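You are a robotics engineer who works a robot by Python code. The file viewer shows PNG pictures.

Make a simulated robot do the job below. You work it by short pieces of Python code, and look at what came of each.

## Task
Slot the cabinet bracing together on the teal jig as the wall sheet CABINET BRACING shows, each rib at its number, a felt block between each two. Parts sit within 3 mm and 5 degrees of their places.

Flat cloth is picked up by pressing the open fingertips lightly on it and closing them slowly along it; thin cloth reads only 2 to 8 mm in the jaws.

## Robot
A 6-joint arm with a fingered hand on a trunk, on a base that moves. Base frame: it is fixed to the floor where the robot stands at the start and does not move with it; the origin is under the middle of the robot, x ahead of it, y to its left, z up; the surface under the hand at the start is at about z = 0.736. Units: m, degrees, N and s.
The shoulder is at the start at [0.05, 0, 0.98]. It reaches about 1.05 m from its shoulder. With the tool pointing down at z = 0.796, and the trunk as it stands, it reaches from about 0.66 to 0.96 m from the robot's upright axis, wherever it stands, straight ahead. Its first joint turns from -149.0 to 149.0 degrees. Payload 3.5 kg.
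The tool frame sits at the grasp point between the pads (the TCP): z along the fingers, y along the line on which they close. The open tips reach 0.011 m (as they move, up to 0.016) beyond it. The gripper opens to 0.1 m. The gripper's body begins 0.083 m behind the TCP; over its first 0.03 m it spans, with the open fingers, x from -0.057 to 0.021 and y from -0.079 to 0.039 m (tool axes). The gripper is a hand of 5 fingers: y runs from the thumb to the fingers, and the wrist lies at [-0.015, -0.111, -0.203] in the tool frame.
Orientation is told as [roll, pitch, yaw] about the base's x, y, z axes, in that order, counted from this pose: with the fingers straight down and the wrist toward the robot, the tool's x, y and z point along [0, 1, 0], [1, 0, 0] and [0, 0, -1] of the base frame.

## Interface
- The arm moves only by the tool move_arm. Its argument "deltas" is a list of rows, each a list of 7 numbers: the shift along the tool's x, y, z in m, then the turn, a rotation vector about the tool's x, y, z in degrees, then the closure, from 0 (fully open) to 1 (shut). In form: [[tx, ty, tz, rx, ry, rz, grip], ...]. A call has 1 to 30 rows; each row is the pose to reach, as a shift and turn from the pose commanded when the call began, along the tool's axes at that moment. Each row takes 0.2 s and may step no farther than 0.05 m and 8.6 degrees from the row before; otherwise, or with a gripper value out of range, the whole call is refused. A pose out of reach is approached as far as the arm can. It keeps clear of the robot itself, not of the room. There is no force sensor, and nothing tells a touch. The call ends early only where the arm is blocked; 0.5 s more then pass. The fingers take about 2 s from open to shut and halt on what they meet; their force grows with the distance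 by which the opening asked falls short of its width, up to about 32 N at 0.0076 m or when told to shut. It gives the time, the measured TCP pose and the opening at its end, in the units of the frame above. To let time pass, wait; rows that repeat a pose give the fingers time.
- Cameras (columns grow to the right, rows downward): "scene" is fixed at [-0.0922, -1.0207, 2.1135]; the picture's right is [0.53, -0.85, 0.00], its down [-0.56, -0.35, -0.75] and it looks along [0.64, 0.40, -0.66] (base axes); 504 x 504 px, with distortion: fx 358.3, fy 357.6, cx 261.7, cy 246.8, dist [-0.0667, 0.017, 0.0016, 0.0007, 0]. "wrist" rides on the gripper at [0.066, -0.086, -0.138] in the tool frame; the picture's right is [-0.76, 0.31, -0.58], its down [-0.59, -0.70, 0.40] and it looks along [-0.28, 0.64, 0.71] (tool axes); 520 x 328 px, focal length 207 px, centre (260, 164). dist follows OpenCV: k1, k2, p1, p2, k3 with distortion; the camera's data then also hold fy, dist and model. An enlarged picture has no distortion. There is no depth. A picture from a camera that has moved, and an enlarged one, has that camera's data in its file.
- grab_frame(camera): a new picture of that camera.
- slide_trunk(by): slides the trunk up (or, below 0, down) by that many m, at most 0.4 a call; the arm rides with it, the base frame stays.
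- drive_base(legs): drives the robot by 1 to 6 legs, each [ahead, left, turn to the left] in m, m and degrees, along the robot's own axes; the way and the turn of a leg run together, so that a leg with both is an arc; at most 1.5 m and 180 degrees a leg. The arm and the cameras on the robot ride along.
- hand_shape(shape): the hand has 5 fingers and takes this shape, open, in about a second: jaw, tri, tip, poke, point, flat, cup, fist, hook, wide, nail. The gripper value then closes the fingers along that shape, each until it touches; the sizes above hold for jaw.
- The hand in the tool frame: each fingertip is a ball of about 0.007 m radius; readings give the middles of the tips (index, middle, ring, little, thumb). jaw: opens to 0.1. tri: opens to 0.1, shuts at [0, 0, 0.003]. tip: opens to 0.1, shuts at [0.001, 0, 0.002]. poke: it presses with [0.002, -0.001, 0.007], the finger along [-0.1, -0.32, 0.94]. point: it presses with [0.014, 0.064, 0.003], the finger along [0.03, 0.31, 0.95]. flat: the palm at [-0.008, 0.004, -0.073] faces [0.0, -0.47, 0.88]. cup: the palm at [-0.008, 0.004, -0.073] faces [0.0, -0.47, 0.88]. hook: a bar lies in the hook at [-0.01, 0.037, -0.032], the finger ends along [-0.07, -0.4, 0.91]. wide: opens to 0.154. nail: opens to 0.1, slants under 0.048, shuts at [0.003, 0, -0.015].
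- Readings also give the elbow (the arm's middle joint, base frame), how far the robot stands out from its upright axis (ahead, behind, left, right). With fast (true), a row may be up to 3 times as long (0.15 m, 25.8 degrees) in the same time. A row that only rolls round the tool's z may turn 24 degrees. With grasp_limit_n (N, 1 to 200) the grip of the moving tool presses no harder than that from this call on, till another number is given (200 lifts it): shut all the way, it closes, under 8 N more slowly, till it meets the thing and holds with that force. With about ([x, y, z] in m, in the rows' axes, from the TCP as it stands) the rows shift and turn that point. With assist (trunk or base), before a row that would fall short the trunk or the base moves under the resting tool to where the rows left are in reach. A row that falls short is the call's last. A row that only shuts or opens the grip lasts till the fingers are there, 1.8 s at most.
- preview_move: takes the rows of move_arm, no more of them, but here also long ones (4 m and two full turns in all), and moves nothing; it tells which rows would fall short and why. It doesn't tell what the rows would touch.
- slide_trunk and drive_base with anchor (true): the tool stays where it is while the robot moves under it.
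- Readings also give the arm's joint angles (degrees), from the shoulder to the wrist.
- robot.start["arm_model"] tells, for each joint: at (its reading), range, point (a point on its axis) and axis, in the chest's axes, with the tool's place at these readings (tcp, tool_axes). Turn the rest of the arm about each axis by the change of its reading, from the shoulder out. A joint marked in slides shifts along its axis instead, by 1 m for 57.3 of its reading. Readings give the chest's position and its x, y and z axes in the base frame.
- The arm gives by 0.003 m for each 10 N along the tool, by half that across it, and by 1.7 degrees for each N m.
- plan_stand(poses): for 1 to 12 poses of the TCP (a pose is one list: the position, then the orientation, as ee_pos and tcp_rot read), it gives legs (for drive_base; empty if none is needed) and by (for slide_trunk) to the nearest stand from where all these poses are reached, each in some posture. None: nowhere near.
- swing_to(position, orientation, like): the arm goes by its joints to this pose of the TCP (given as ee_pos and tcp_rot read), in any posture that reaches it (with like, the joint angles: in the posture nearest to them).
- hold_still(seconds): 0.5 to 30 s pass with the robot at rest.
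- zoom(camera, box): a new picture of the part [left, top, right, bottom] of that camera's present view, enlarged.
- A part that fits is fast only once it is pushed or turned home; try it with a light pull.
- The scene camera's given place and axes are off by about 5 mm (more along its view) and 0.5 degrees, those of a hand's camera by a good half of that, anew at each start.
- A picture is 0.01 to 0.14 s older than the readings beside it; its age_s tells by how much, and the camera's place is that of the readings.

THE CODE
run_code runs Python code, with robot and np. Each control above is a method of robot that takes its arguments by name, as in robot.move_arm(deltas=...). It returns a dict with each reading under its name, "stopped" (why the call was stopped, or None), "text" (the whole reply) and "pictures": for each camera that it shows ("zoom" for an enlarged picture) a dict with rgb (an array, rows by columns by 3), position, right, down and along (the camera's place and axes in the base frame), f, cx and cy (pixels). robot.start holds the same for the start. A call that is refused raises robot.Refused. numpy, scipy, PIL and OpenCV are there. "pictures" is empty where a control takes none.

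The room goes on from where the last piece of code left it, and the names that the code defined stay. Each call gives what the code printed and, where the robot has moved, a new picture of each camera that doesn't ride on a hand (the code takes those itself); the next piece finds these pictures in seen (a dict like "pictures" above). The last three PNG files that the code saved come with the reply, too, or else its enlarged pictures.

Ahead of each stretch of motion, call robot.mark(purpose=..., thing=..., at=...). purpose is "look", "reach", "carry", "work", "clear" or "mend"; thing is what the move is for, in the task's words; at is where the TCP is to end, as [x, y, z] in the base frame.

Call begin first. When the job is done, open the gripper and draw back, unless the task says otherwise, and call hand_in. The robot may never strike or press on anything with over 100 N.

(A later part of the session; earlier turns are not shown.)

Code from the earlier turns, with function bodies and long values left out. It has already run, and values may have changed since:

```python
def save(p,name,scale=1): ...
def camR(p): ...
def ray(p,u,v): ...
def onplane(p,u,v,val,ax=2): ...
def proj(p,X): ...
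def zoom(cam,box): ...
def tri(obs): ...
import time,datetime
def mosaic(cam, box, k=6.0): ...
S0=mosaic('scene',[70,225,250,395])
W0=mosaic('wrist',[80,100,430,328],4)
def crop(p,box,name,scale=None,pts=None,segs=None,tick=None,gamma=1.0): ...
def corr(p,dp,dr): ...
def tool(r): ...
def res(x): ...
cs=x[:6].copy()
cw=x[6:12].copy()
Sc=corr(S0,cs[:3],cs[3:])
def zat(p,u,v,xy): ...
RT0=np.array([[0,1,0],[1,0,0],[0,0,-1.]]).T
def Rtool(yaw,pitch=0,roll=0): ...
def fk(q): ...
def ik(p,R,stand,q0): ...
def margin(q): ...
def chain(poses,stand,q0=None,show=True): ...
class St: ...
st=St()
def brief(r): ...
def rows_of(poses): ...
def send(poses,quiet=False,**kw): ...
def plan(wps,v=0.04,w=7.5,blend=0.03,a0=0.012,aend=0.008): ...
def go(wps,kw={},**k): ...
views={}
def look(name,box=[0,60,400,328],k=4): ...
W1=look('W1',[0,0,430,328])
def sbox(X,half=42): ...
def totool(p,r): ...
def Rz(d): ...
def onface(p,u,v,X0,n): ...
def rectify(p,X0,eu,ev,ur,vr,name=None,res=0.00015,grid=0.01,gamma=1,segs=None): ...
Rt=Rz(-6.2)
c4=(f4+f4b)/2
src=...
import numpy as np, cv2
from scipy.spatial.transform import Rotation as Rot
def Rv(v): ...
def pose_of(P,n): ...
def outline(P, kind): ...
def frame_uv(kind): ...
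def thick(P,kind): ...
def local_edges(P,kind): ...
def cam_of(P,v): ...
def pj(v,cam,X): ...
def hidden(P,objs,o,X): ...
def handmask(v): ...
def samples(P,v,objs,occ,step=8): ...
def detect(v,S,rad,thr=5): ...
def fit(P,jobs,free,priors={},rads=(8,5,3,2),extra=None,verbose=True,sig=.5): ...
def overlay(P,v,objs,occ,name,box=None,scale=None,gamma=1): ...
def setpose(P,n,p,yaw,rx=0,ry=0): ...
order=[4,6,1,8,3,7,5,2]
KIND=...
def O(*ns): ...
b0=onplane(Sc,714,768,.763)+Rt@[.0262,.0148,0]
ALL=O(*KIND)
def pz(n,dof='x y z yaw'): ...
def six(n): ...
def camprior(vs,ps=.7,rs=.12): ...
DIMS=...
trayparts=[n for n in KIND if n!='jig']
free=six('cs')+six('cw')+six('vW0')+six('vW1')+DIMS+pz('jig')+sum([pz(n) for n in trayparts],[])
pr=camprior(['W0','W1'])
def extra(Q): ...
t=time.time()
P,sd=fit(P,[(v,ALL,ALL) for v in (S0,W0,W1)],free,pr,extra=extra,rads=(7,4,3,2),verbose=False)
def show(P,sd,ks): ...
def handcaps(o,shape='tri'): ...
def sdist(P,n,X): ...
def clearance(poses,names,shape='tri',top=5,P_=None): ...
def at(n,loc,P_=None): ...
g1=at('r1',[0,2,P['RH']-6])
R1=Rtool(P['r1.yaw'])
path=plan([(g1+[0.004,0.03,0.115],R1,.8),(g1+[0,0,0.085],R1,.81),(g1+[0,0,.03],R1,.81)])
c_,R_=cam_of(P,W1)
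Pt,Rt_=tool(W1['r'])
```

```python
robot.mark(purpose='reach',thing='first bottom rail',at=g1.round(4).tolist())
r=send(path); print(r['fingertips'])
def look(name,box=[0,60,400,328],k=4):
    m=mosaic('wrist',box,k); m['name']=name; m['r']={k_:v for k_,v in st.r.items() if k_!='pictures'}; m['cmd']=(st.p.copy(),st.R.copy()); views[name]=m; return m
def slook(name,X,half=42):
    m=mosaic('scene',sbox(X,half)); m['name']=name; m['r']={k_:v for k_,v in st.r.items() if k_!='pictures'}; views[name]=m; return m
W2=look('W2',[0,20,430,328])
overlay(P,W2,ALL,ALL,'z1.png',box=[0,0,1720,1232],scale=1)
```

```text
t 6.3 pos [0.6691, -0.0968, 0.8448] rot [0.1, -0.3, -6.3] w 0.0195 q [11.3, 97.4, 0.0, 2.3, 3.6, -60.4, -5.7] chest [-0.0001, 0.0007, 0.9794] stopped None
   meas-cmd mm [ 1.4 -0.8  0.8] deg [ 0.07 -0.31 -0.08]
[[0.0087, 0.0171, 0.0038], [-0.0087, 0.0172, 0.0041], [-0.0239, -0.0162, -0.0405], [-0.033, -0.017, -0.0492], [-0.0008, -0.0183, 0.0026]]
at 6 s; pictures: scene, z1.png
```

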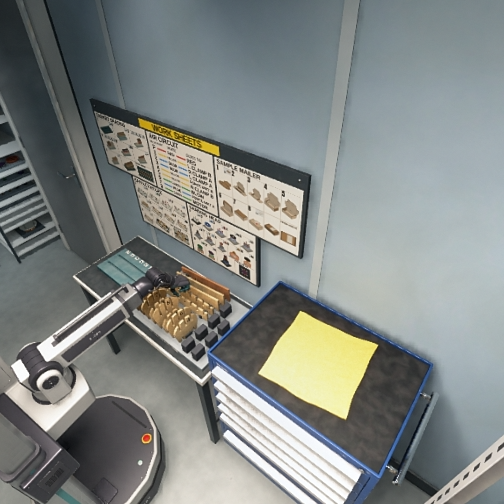

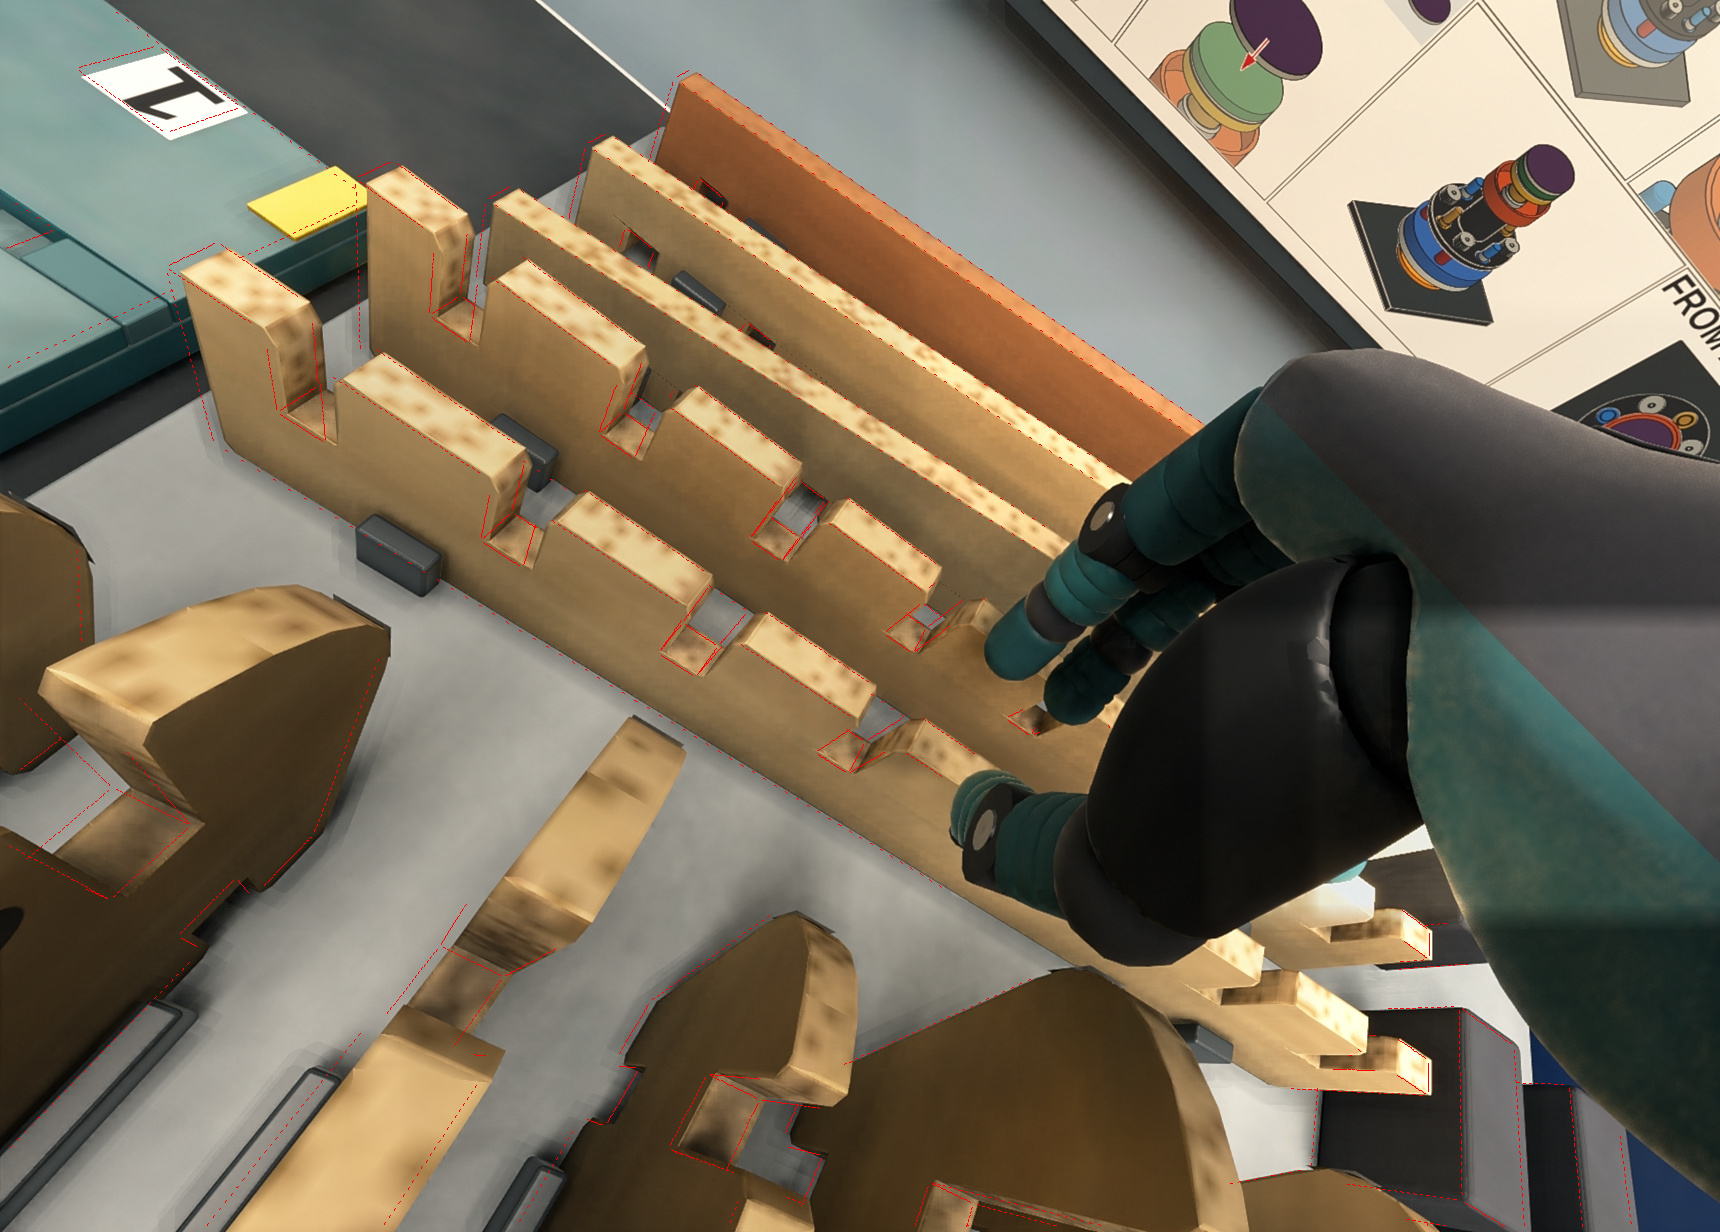

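```python
P,sd=fit(P,[(W2,ALL,ALL)],six('vW2'),{},rads=(14,10,6,3),verbose=False);show(P,sd,six('vW2'))
tipobs={'W0':[(763,208),(809,252),None],'W1':[(1017,724),(1080,764),(988,897)],'W2':[(1014,651),(1076,693),(988,808)]}
CAM_T=np.mean([totool(v,v['r'])['position'] for v in (W0,W1,W2)],0);print([totool(v,v['r'])['position'] for v in (W0,W1,W2)]); print([Rot.from_matrix(camR(totool(v,v['r']))@camR(totool(W0,W0['r'])).T).as_rotvec()*57.3 for v in (W1,W2)])
CAM_R=Rot.from_matrix([camR(totool(v,v['r'])) for v in (W0,W1,W2)]).mean().as_matrix()
def cam_in_tool(Q):
    return CAM_T+CAM_R.T@np.array([Q['cw.%d'%i] for i in range(3)])/1000, Rv(np.radians([Q['cw.%d'%i] for i in range(3,6)])).T@CAM_R
def tool_of(Q,v):
    c,R=cam_of(Q,v);ct,Rc=cam_in_tool(Q);Rt=R.T@Rc;return c-Rt@ct,Rt
def tipres(Q):
    out=[]
    for n,ob in tipobs.items():
        v=views[n];u=pj(v,cam_in_tool(Q),np.array(v['r']['fingertips'])[[0,1,4]])
        for a,b in zip(u,ob):
            if b is not None: out+=list((a-b)/5)
    return out
def extra2(Q): return extra(Q)+tipres(Q)
free=six('cs')+six('cw')+six('vW0')+six('vW1')+six('vW2')+DIMS+pz('jig')+sum([pz(n) for n in trayparts],[])
pr=camprior(['W0','W1','W2']);pr.update({k:(P[k],2) for k in DIMS});pr['pitch']=(42,.05)
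P['LX0']=73.4
P,sd=fit(P,[(v,ALL,ALL) for v in (S0,W0,W1,W2)],free,pr,extra=extra2,rads=(4,3,2,2),verbose=False)
show(P,sd,DIMS)
for n in('cs','cw','vW0','vW1','vW2'): show(P,sd,six(n))
for n in('jig','r1','r2','sp','rib8'): show(P,sd,pz(n))
print(np.array(tipres(P))*5)
def rel(Q,v,n):
    p,R=tool_of(Q,v);q,Rq=pose_of(Q,n);return Rq.T@(p-q)*1000,Rot.from_matrix(Rq.T@R@RT0.T).as_euler('xyz',degrees=True)
print('tool in rail',rel(P,W2,'r1'))
overlay(P,W2,ALL,ALL,'z1.png',box=[0,0,900,800],scale=1.5)
overlay(P,W1,ALL,ALL,'z2.png',box=[600,550,1020,1100],gamma=.7)
```

```text
vW2.0 -0.48(0.04), vW2.1 -0.07(0.04), vW2.2 -1.07(0.02), vW2.3 0.09(0.01), vW2.4 -0.11(0.01), vW2.5 0.01(0.01)
[array([ 0.065 , -0.0861, -0.1391]), array([ 0.0648, -0.0871, -0.1382]), array([ 0.0637, -0.0861, -0.1384])]
[array([0.0771, 0.1268, 0.0272]), array([0.0298, 0.0217, 0.0028])]
RL 336.00(0.33), SW 9.86(0.05), RH 57.51(0.12), RS 31.91(0.12), ND 14.12(0.19), NW 9.87(0.22), topH0 30.71(0.17), topH1 78.54(0.25), spineH0 38.56(0.26), spineH1 86.47(0.35), H0 93.93(0.47), dH 6.15(0.15), W0 61.76(0.45), dW 1.16(0.31), Z0 45.75(1.89), dZ 4.54(1.30), GS 67.90(0.10), FW 51.91(0.12), BS 25.46(0.21), TS 71.42(0.15), BW 9.84(0.03), BL 52.08(0.13), BH 52.63(0.13), BT 28.86(0.17), T 9.22(0.02), JW 189.03(0.22), JL 379.58(0.40), GW 10.77(0.08), GL 337.86(0.43), LX0 73.07(0.09), LX1 93.39(0.12), LW 20.23(0.07), pitch 42.01(0.04)
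cs.0 -2.10(2.54), cs.1 -1.30(1.91), cs.2 -1.69(2.26), cs.3 0.26(0.05), cs.4 0.08(0.08), cs.5 0.16(0.07)
cw.0 -0.80(0.45), cw.1 1.33(0.51), cw.2 1.52(1.77), cw.3 0.14(0.08), cw.4 -0.49(0.08), cw.5 -0.03(0.10)
vW0.0 -0.09(0.52), vW0.1 0.25(0.56), vW0.2 0.24(0.51), vW0.3 -0.03(0.08), vW0.4 -0.05(0.07), vW0.5 0.02(0.07)
vW1.0 0.08(0.44), vW1.1 -0.27(0.45), vW1.2 0.23(0.42), vW1.3 0.02(0.07), vW1.4 0.04(0.07), vW1.5 -0.02(0.07)
vW2.0 0.03(0.46), vW2.1 0.05(0.54), vW2.2 -0.44(0.49), vW2.3 0.05(0.07), vW2.4 -0.09(0.07), vW2.5 -0.01(0.07)
jig.x 689.13(1.14), jig.y 290.71(0.91), jig.z 762.38(1.49), jig.yaw -7.14(0.10)
r1.x 667.54(1.09), r1.y -98.39(0.95), r1.z 760.59(1.49), r1.yaw -6.14(0.10)
r2.x 705.38(1.10), r2.y -102.44(0.96), r2.z 760.58(1.49), r2.yaw -6.13(0.10)
sp.x 818.67(1.14), sp.y -114.65(1.04), sp.z 760.59(1.49), sp.yaw 173.85(0.12)
rib8.x 553.76(1.09), rib8.y -109.32(0.95), rib8.z 760.59(1.49), rib8.yaw -6.16(0.18)
[ 0.5122  5.0599 -2.6277  0.4632  0.7701 -2.0214 -4.7467  1.5591 -2.8993 -0.6825  1.4602 -3.5903 -2.1093 -1.9351  7.6835  2.3901]
tool in rail (array([ 1.5039,  1.2573, 84.3315]), array([ 0.1593, -0.3114, -0.1043]))
at 6 s; pictures: z1.png, z2.png
```

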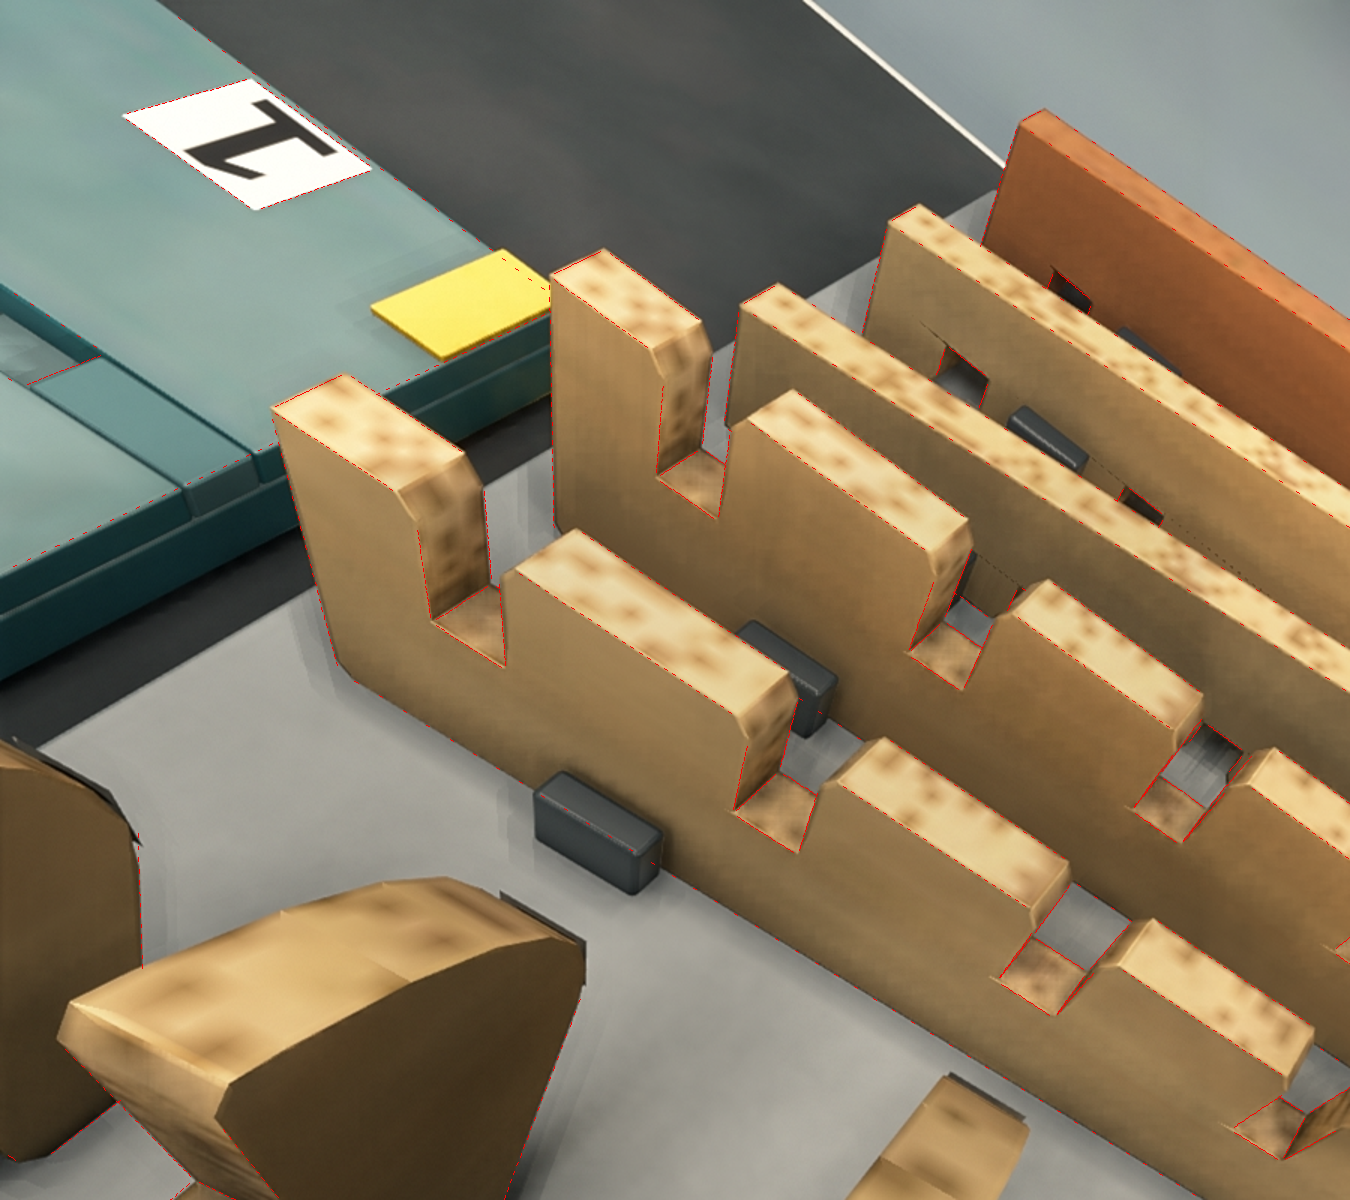

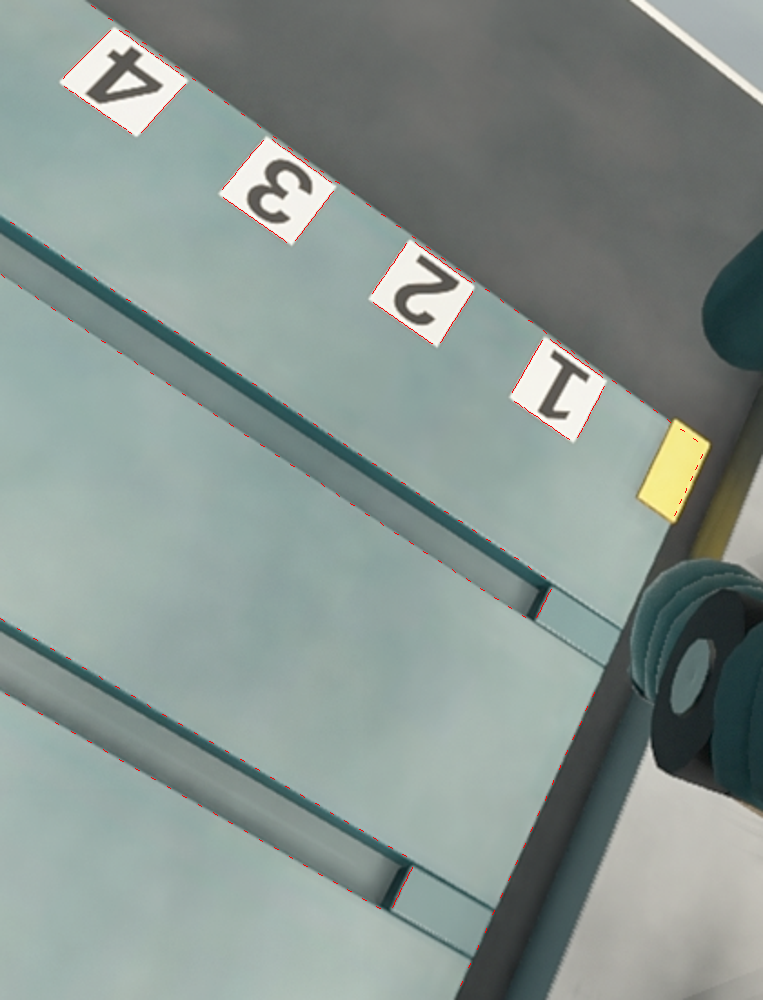

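```python
def cmd_for(Q,v,p_des,R_des):
    pa,Ra=tool_of(Q,v);pc,Rc=v['cmd'];return pc+(np.array(p_des)-pa),R_des@Ra.T@Rc
def des_in(Q,n,loc,yaw=0):
    p,R=pose_of(Q,n);return p+R@np.array(loc)/1000,R@Rtool(yaw)
pg,Rg=cmd_for(P,W2,*des_in(P,'r1',[-0.3,2,P['RH']-6.5]))
mid=np.r_[pg[:2],st.p[2]-.012]
path=plan([(mid,Rg,.81),(pg,Rg,.81)],v=.015,a0=.008,aend=.005,blend=.005)
r=send(path)
r=send([(pg,Rg,1.0)],grasp_limit_n=20); print(r['fingertips'])
W3=look('W3',[0,20,430,328])
P,sd=fit(P,[(W3,O('r2','tA','tB','sp','rib3','rib7','rib8','rib5','jig'),ALL)],six('vW3'),{},rads=(12,8,4,2));show(P,sd,six('vW3'))
def dof6(n): return pz(n,'x y z yaw rx ry')
Pbefore=dict(P)
P,sd=fit(P,[(W3,O('r1'),ALL)],dof6('r1'),{},rads=(8,4,2));show(P,sd,dof6('r1'));show(Pbefore,{},dof6('r1'))
print(rel(P,W3,'r1'))
overlay(P,W3,ALL,ALL,'z1.png',box=[0,0,1720,1232],scale=.8)
```

```text
t 7.7 pos [0.6671, -0.0969, 0.811] rot [-0.2, 0.1, -6.3] w 0.0195 q [11.1, 93.8, 0.0, 2.1, 3.3, -57.1, -5.8] chest [-0.0002, 0.0007, 0.9794] stopped None
   meas-cmd mm [ 1.1 -1.9  0.3] deg [-0.06 -0.21 -0.18]
t 8.7 pos [0.6671, -0.0969, 0.811] rot [-0.2, 0.2, -6.3] w 0.0101 q [11.1, 93.8, 0.0, 2.1, 3.3, -57.1, -5.8] chest [-0.0002, 0.0007, 0.9794] stopped None
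   meas-cmd mm [ 1.1 -1.9  0.3] deg [-0.05 -0.11 -0.18]
[[0.0083, 0.0117, 0.0024], [-0.009, 0.0097, 0.0041], [-0.0239, -0.0162, -0.0405], [-0.033, -0.017, -0.0492], [-0.0004, -0.0127, 0.0032]]
W3/r2 282/288 med 0.45 in 91%; W3/tA 77/77 med 0.21 in 92%; W3/tB 68/68 med 0.54 in 93%; W3/sp 57/57 med 0.50 in 93%; W3/rib3 106/109 med 0.15 in 92%; W3/rib7 137/139 med 0.57 in 83%; W3/rib8 37/40 med 0.36 in 89%; W3/rib5 108/121 med 0.27 in 92%; W3/jig 25/27 med 0.44 in 68%
vW3.0 0.06(0.03), vW3.1 0.87(0.04), vW3.2 -0.25(0.02), vW3.3 -0.01(0.01), vW3.4 -0.12(0.01), vW3.5 0.04(0.01)
W3/r1 364/380 med 0.31 in 96%
r1.x 667.59(0.05), r1.y -98.34(0.03), r1.z 760.71(0.07), r1.yaw -6.13(0.01), r1.rx 0.06(0.03), r1.ry -2.52(0.05)
r1.x 667.54(0.00), r1.y -98.39(0.00), r1.z 760.59(0.00), r1.yaw -6.14(0.00), r1.rx 0.00(0.00), r1.ry 0.00(0.00)
(array([ 2.6608,  1.521 , 50.5167]), array([-0.2105,  2.5557, -0.1025]))
at 9 s; pictures: scene, z1.png
```

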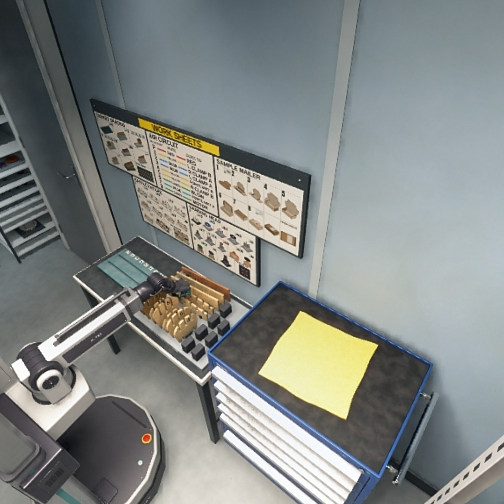

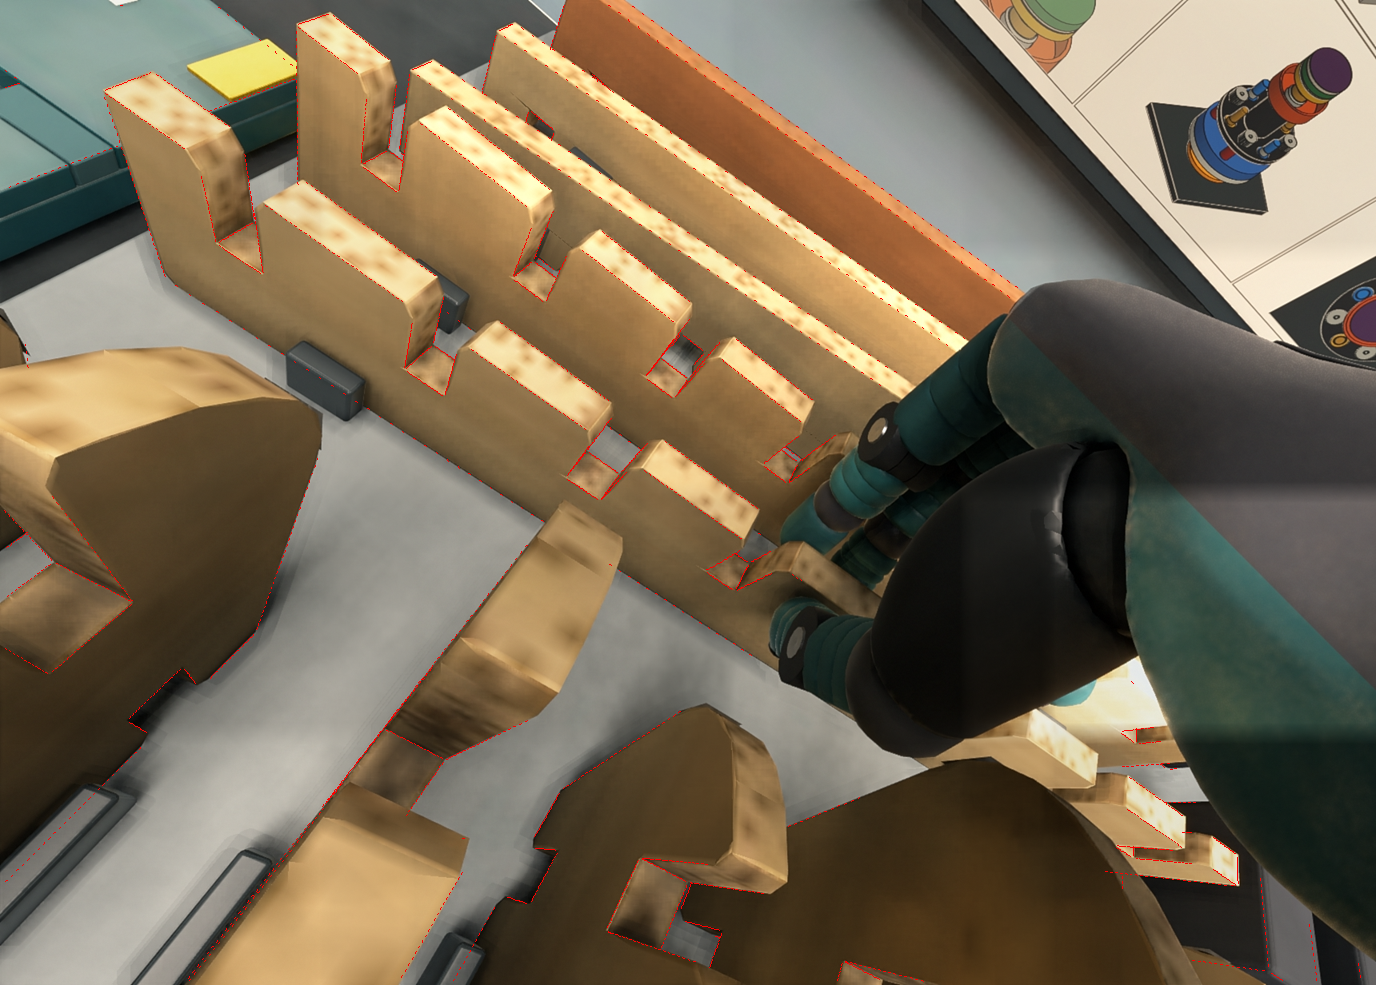

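```python
robot.mark(purpose='carry',thing='first bottom rail',at=at('jig',[34,2,44]).round(4).tolist())
def inhand(Q,v,n):
    p,R=tool_of(Q,v);q,Rq=pose_of(Q,n);return R.T@(q-p),R.T@Rq
def setR(Q,n,p,R):
    yaw=np.degrees(np.arctan2(R[1,0],R[0,0]))
    for _ in range(6):
        rv=Rot.from_matrix(Rz(yaw).T@R).as_rotvec();yaw+=np.degrees(rv[2])
    setpose(Q,n,p,yaw,np.degrees(rv[0]),np.degrees(rv[1]))
def place_inhand(Q,v,n,H):
    p,R=tool_of(Q,v);setR(Q,n,p+R@H[0],R@H[1])
H=inhand(P,W3,'r1')
r=go([(pg+[0,0,.05],None,None),(pg+[.004,.02,.085],None,None)],v=.03,a0=.006,blend=.02); print(r['fingertips'])
W4=look('W4',[0,20,430,328])
P,sd=fit(P,[(W4,O('r2','tA','tB','sp','rib3','rib7','rib2','rib5','jig'),ALL)],six('vW4'),{},rads=(12,8,4,2));show(P,sd,six('vW4'))
place_inhand(P,W4,'r1',H)
overlay(P,W4,ALL,ALL,'z1.png',box=[0,0,1720,1232],scale=.8)
```

```text
t 10.3 pos [0.6721, -0.0759, 0.8944] rot [-0.2, 0.2, -6.3] w 0.0071 q [8.8, 102.9, 0.0, 2.9, 1.5, -66.1, -2.8] chest [-0.0001, 0.0008, 0.9794] stopped None
   meas-cmd mm [ 2.1 -0.9 -1.3] deg [-0.05 -0.11 -0.18]
[[0.0089, 0.01, 0.0033], [-0.007, 0.009, 0.0033], [-0.0226, -0.02, -0.0529], [-0.0317, -0.0177, -0.0613], [0.0021, -0.0093, 0.0022]]
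W4/r2 38/196 med 0.29 in 76%; W4/tA 33/74 med 0.27 in 76%; W4/tB 68/74 med 0.23 in 94%; W4/sp 61/61 med 0.34 in 93%; W4/rib3 66/69 med 0.24 in 95%; W4/rib7 94/98 med 0.35 in 95%; W4/rib2 74/82 med 0.26 in 91%; W4/rib5 132/141 med 0.30 in 90%; W4/jig 126/159 med 0.21 in 93%
vW4.0 0.09(0.07), vW4.1 0.58(0.08), vW4.2 -0.43(0.05), vW4.3 -0.05(0.02), vW4.4 -0.01(0.02), vW4.5 -0.02(0.01)
at 10 s; pictures: scene, z1.png
```

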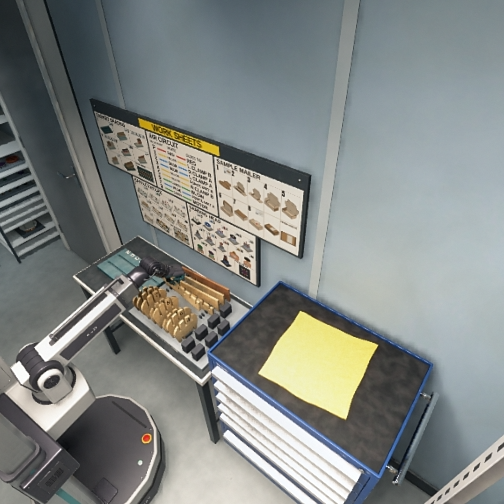

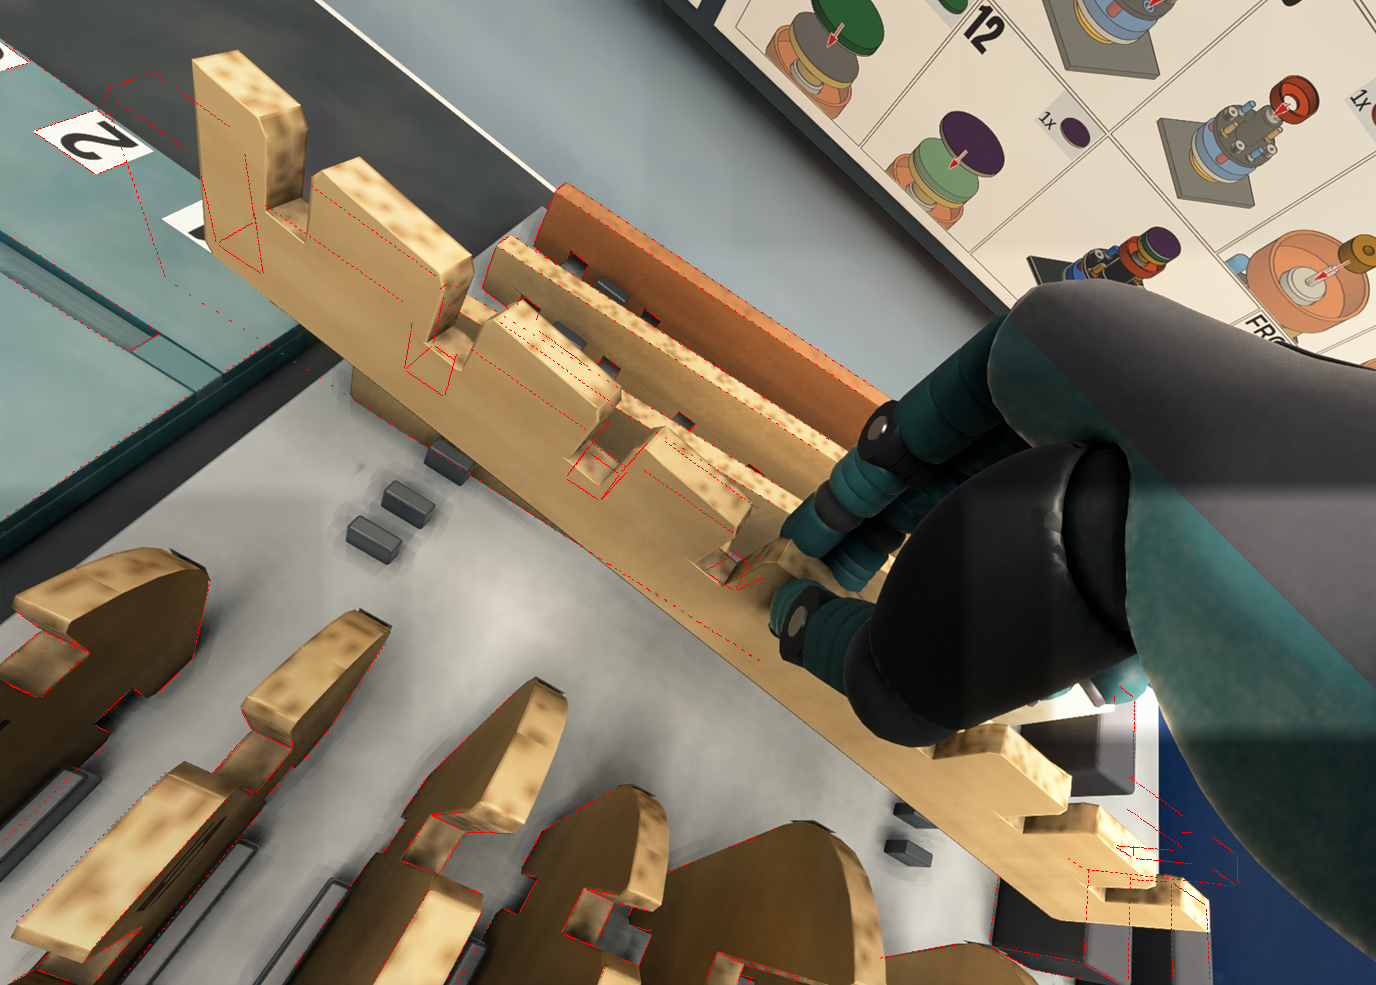

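```python
def search(Q,v,n,occ,pivot=None,srot=(2,5,6),spos=(2.5,1.5,1.5),seed=0):
    Q=dict(Q);rng=np.random.default_rng(seed);cam=cam_of(Q,v)
    if pivot is None: pivot=tool_of(Q,v)[0]
    sr=np.radians(srot);sp=np.array(spos)/1000;Himg,Wimg=v['rgb'].shape[:2];m=handmask(v)
    for sg,N in ((5,12000),(3,8000),(1.5,4000)):
        I=cv2.GaussianBlur(v['rgb'].astype(np.float32),(0,0),sg);gx=cv2.Sobel(I,-1,1,0)/8*sg;gy=cv2.Sobel(I,-1,0,1)/8*sg
        jxx=(gx*gx).sum(2);jyy=(gy*gy).sum(2);jxy=(gx*gy).sum(2)
        s=samples(Q,v,O(n),occ,step=12)[0];A,B,w=local_edges(Q,KIND[n]);p,R=pose_of(Q,n)
        X=(A[s['ei']]+(B-A)[s['ei']]*s['s'][:,None])@R.T+p-pivot;nx,ny=-s['d'][:,1],s['d'][:,0]
        mu=np.zeros(6);C=np.diag(np.r_[sr,sp]**2);Rb=Rz(Q[n+'.yaw']);best=(-1,None)
        for it in range(4):
            z=rng.multivariate_normal(mu,C,N//(1 if it==0 else 4));z[0]=mu
            Rs=Rot.from_rotvec(z[:,:3]@Rb.T).as_matrix();Y=np.einsum('kij,nj->kni',Rs,X)+pivot+(z[:,3:]@Rb.T)[:,None]
            u=pj(v,cam,Y.reshape(-1,3)).reshape(len(z),-1,2);iu=np.clip(u[...,0],0,Wimg-1).astype(int);iv=np.clip(u[...,1],0,Himg-1).astype(int)
            e=np.sqrt(np.maximum(jxx[iv,iu]*nx*nx+2*jxy[iv,iu]*nx*ny+jyy[iv,iu]*ny*ny,0));tot=np.sqrt(jxx[iv,iu]+jyy[iv,iu])+1e-3
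            sc=(np.tanh(e/10)*(e/tot)**4*(m[iv,iu]==0)).mean(1);o=np.argsort(-sc)[:25]
            if sc[o[0]]>best[0]: best=(sc[o[0]],z[o[0]].copy())
            mu=best[1];d=z[o]-mu;C=d.T@d/len(o)*.6+np.diag(np.r_[sr,sp]**2)*1e-3
        Rm=Rot.from_rotvec(Rb@mu[:3]).as_matrix();setR(Q,n,Rm@(p-pivot)+pivot+Rb@mu[3:],Rm@R);sr=sr/3.5;sp=sp/2.5
    return Q,best[0]
t=time.time();P,sc_=search(P,W4,'r1',O('r1'));print(sc_,time.time()-t)
P,sd=fit(P,[(W4,O('r1'),ALL)],dof6('r1'),{},rads=(5,3,2));show(P,sd,dof6('r1'));print(rel(P,W4,'r1'))
H=inhand(P,W4,'r1')
overlay(P,W4,O('r1'),ALL,'z1.png',box=[0,0,1720,1232],scale=.8)
```

```text
0.8937780337416804 4.908665657043457
W4/r1 388/393 med 0.47 in 89%
r1.x 668.77(0.05), r1.y -74.98(0.03), r1.z 839.44(0.06), r1.yaw -11.60(0.01), r1.rx 1.21(0.03), r1.ry 2.12(0.06)
(array([ 1.4776,  0.1901, 56.0726]), array([-1.6667, -1.9741,  5.3643]))
at 10 s; pictures: z1.png
```

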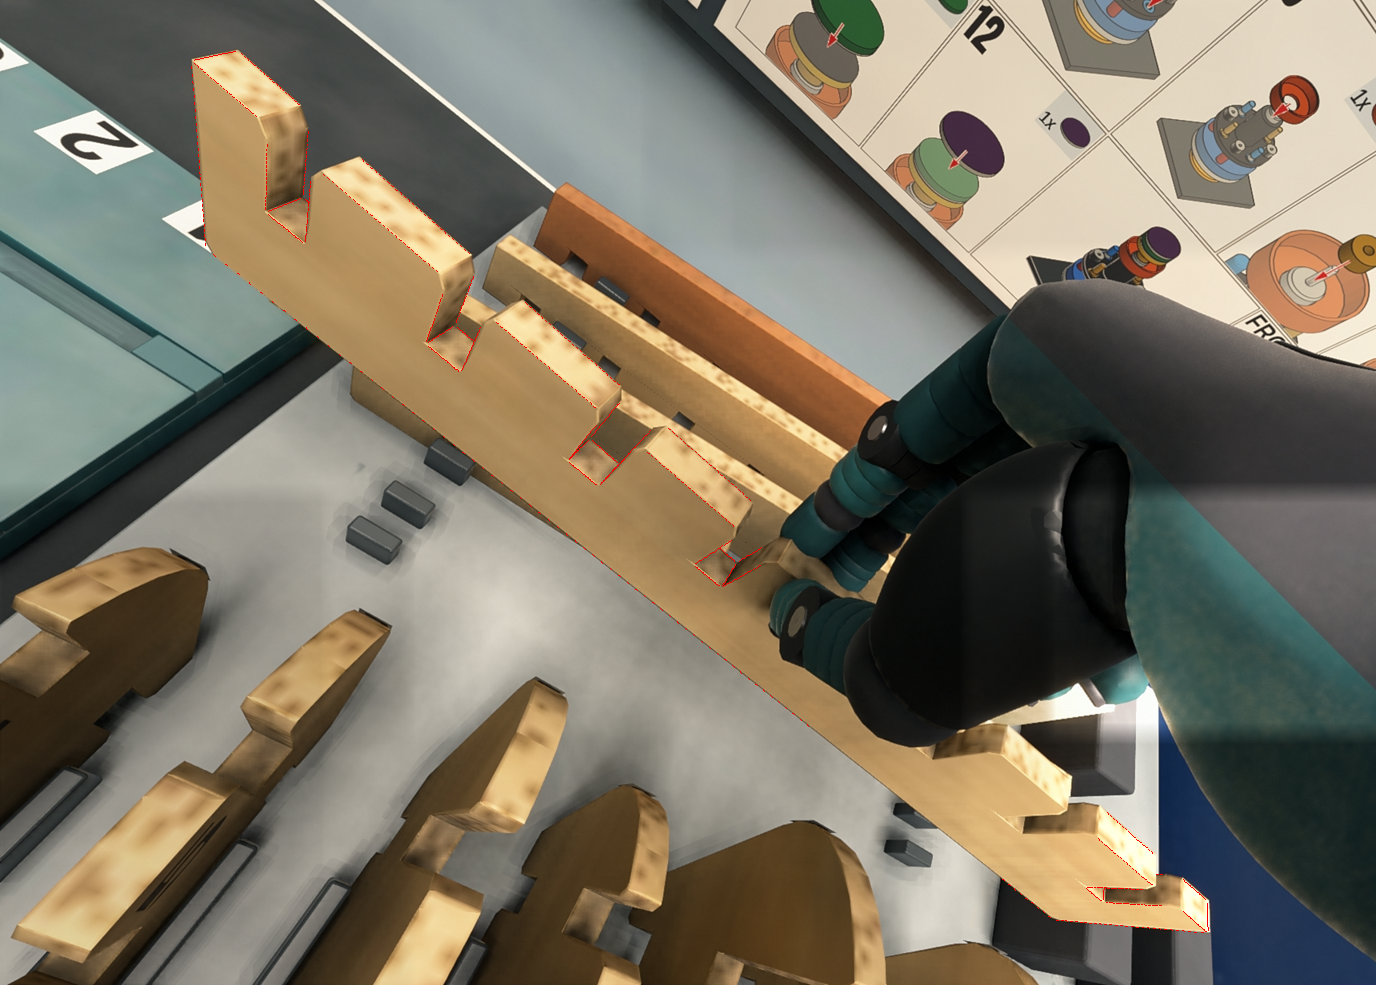

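```python
def tool_for(H,p,R):
    Rt=R@H[1].T;return p-Rt@H[0],Rt
def target(Q,loc,yaw=0,base='jig'):
    p,R=pose_of(Q,base);return p+R@np.array(loc,float)/1000,R@Rz(yaw)
def partclear(poses,n,H,names,off=(np.zeros(3),np.eye(3)),top=4):
    A,B,w=local_edges(P,KIND[n]);X=np.concatenate([A+(B-A)*s for s in np.linspace(0,1,5)[:-1]])
    ln=np.linalg.norm(B-A,axis=1);X=np.concatenate([X]+[A[i]+(B[i]-A[i])*np.linspace(0,1,int(ln[i]/.005))[:,None] for i in np.where(ln>.03)[0]]);best={}
    for i in range(len(poses)):
        for s in (.5,1):
            p,R=poses[i][:2]
            if s<1:
                if i==0: continue
                p=(p+poses[i-1][0])/2
            Y=(X@H[1].T+H[0])@R.T+p
            for m in names:
                if m!=n and np.linalg.norm(pose_of(P,m)[0]-p)<.42: best[m]=min(best.get(m,1e9),sdist(P,m,Y).min())
    print('part clear mm:',[(k,round(float(v),1)) for k,v in sorted(best.items(),key=lambda kv:kv[1])[:top]])
ph,Rh=cmd_for(P,W4,*tool_for(H,*target(P,[34,0,8])))
path=plan([(ph+[-.006,-.05,.055],Rh,None),(ph,Rh,None)],v=.04,a0=.008,aend=.005,blend=.04)
print(len(path));partclear(path,'r1',H,list(KIND));clearance(path,[n for n in KIND if n!='r1'])
r=send(path);print(r['fingertips'])
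def world(n): return [m for m in KIND if m!=n]
def track(name,n,ref,H,box=[0,20,430,328],srch=False,pic=True):
    global P,sd
    v=look(name,box)
    place_inhand(P,v,n,H)
    P,sd=fit(P,[(v,O(*ref),ALL)],six('v'+name),{k:(0,1.5 if i<3 else .3) for i,k in enumerate(six('v'+name))},rads=(12,8,4,2));show(P,sd,six('v'+name))
    place_inhand(P,v,n,H)
    if srch: P,s=search(P,v,n,O(n),srot=srch[0],spos=srch[1]);print('search',s)
    P,sd=fit(P,[(v,O(n),ALL)],dof6(n),{},rads=(6,4,2,2))
    print('tool in part',*rel(P,v,n))
    if pic: overlay(P,v,O(n,*ref),ALL,'z1.png',box=[0,0,v['rgb'].shape[1],v['rgb'].shape[0]],scale=.8)
    return v,inhand(P,v,n)
def injig(Q,n,yaw=0):
    p,R=pose_of(Q,'jig');q,Rq=pose_of(Q,n);return R.T@(q-p)*1000,Rot.from_matrix(R.T@Rq@Rz(-yaw)).as_euler('xyz',degrees=True)
W5,H=track('W5','r1',['jig'],H,srch=((1,1.5,1.5),(1,1,1.5)));print('in jig',*injig(P,'r1'))
```

```text
14
part clear mm: [('jig', 8.1), ('r2', 21.1), ('rib6', 22.0), ('rib4', 25.8)]
clear mm: [('rib7', 'thumb', 40.1), ('rib7', 'thumb1', 40.3), ('rib5', 'thumb', 49.4), ('rib5', 'thumb1', 49.8), ('rib7', 'thenar', 52.2)]
t 13.7 pos [0.723, 0.287, 0.8289] rot [-1.3, -1.2, -1.8] w 0.0074 q [-26.6, 94.6, 0.0, 8.3, -20.6, -61.8, 32.4] chest [0.0006, 0.0019, 0.979] stopped None
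   meas-cmd mm [ 0.7 -1.1  2.1] deg [ 0.28  0.47 -0.15]
[[0.0077, 0.0101, 0.0025], [-0.0079, 0.0091, 0.0038], [-0.0226, -0.0189, -0.0541], [-0.0316, -0.0174, -0.0615], [-0.0005, -0.0096, 0.002]]
W5/jig 201/220 med 0.16 in 97%
vW5.0 -0.06(0.40), vW5.1 1.05(0.30), vW5.2 -1.59(0.12), vW5.3 0.03(0.07), vW5.4 -0.19(0.09), vW5.5 -0.06(0.03)
search 0.8985029200265203
W5/r1 386/393 med 0.40 in 87%
tool in part [ 1.1859  1.4465 56.0776] [-1.8335 -3.5256  2.995 ]
in jig [30.4556 -0.3544 10.9212] [0.3879 2.1169 2.4484]
at 14 s; pictures: scene, z1.png
```

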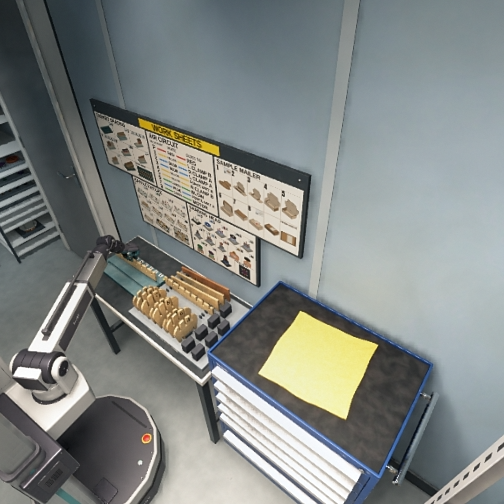

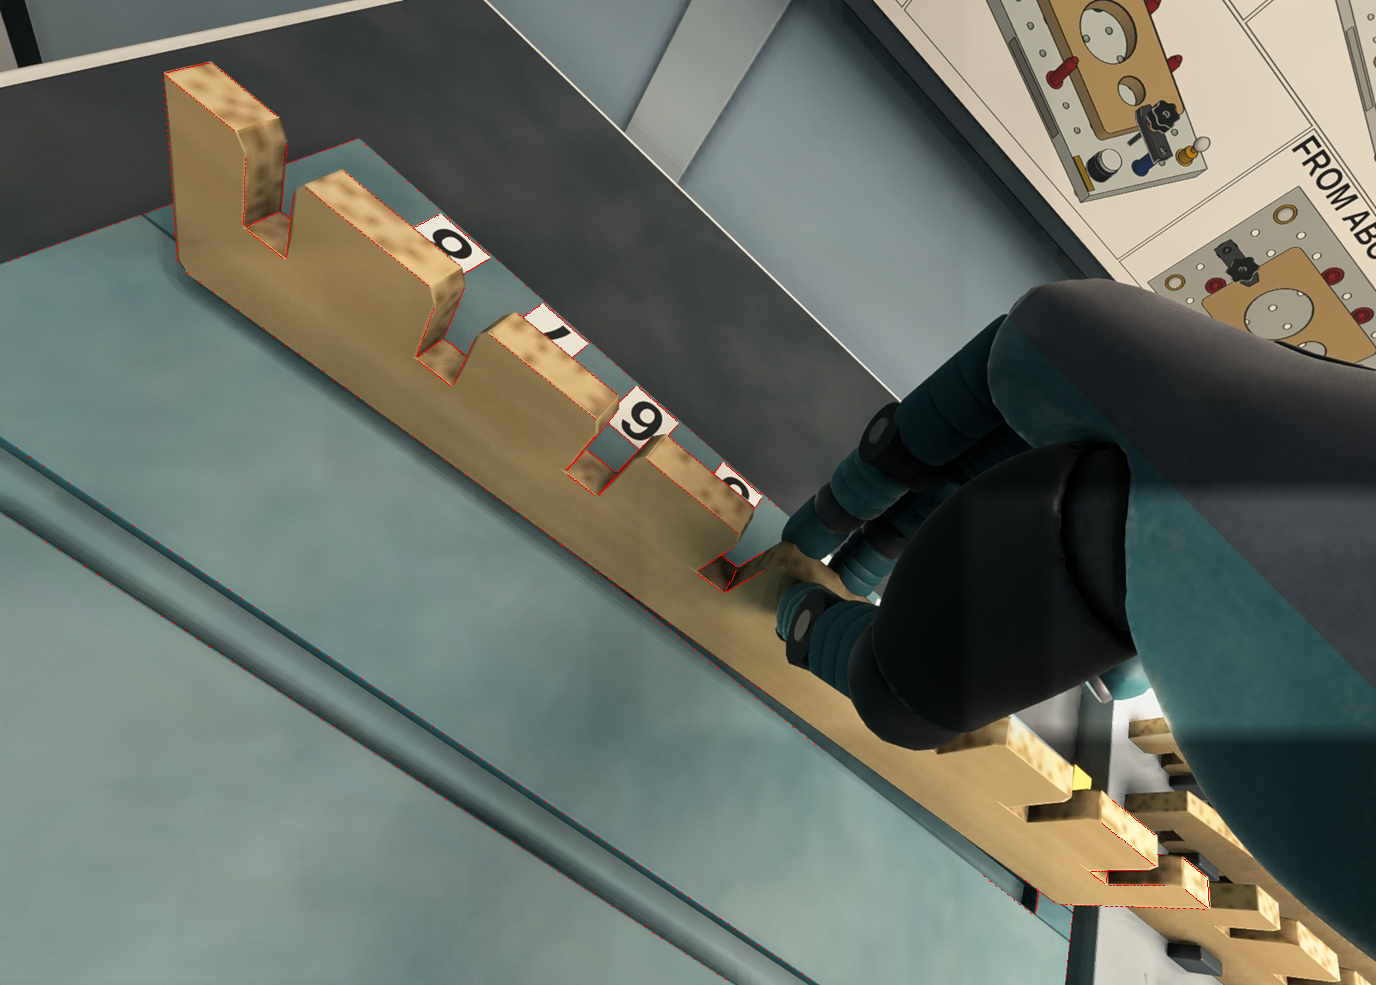

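```python
def robotmask(Q,v):
    m=np.zeros(v['rgb'].shape[:2],np.uint8);cam=cam_of(Q,v);p,R=tool(v['r']);o=v['r']['gripper_width']
    caps=[(a@R.T+p,b@R.T+p,r0+.003,r1+.003) for n,a,b,r0,r1 in handcaps(o,v['r']['shape'] if v['r']['shape']=='tri' else 'tip') if n!='camera']
    caps.append((np.array([-.015,0,-.09])@R.T+p,np.array([-.015,-.08,-.16])@R.T+p,.04,.05))
    w=np.array([-.015,-.111,-.203])@R.T+p;sh=np.array(v['r']['chest position'])+[.05,0,0];caps.append((w,sh,.08,.085))
    for a,b,r0,r1 in caps:
        for s in np.linspace(0,1,30):
            X=a+(b-a)*s;u=pj(v,cam,X[None])[0];z=(X-cam[0])@cam[1][2];cv2.circle(m,(int(u[0]),int(u[1])),int(v['f']*(r0+(r1-r0)*s)/z),1,-1)
    m[cv2.dilate((v['rgb'].max(2)==0).astype(np.uint8),np.ones((7,7),np.uint8))>0]=1
    v['mask']=m
W6,H=track('W6','r1',['jig'],H,pic=False);print('in jig',*injig(P,'r1'))
S6=slook('S6',at('jig',[0,0,30]),42);robotmask(P,S6)
Q,sd=fit(P,[(S6,O('jig','r2','rib2','rib5','rib7'),ALL)],six('vS6')[3:],{},rads=(4,2));show(Q,sd,six('vS6')[3:])
Q,sd=fit(P,[(W6,O('jig','r1'),ALL),(S6,O('r1'),ALL)],six('vW6')+dof6('r1'),{},rads=(3,2));print('in jig',*injig(Q,'r1'))
overlay(P,S6,O('r1','jig'),ALL,'z1.png')
overlay(P,W6,O('r1','jig'),ALL,'z2.png',box=[1100,850,1560,1230],gamma=.7)
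```

```text
W6/jig 207/215 med 0.15 in 99%
vW6.0 0.10(0.38), vW6.1 1.01(0.28), vW6.2 -1.57(0.11), vW6.3 0.01(0.06), vW6.4 -0.21(0.08), vW6.5 -0.06(0.03)
W6/r1 387/393 med 0.40 in 88%
tool in part [ 1.1826  1.4469 56.0842] [-1.8345 -3.524   2.995 ]
in jig [30.4525 -0.4081 10.9511] [0.4011 2.1451 2.4519]
S6/jig 94/94 med 0.08 in 100%; S6/r2 17/17 med 0.14 in 94%; S6/rib2 29/29 med 0.13 in 100%; S6/rib5 34/34 med 0.19 in 94%; S6/rib7 61/61 med 0.19 in 97%
vS6.3 -0.00(0.02), vS6.4 0.01(0.01), vS6.5 -0.01(0.06)
W6/jig 214/214 med 0.15 in 100%; W6/r1 385/393 med 0.38 in 88%; S6/r1 61/62 med 0.28 in 98%
in jig [30.4615 -0.4211 10.9733] [0.4239 2.1482 2.463 ]
at 14 s; pictures: z1.png, z2.png
```

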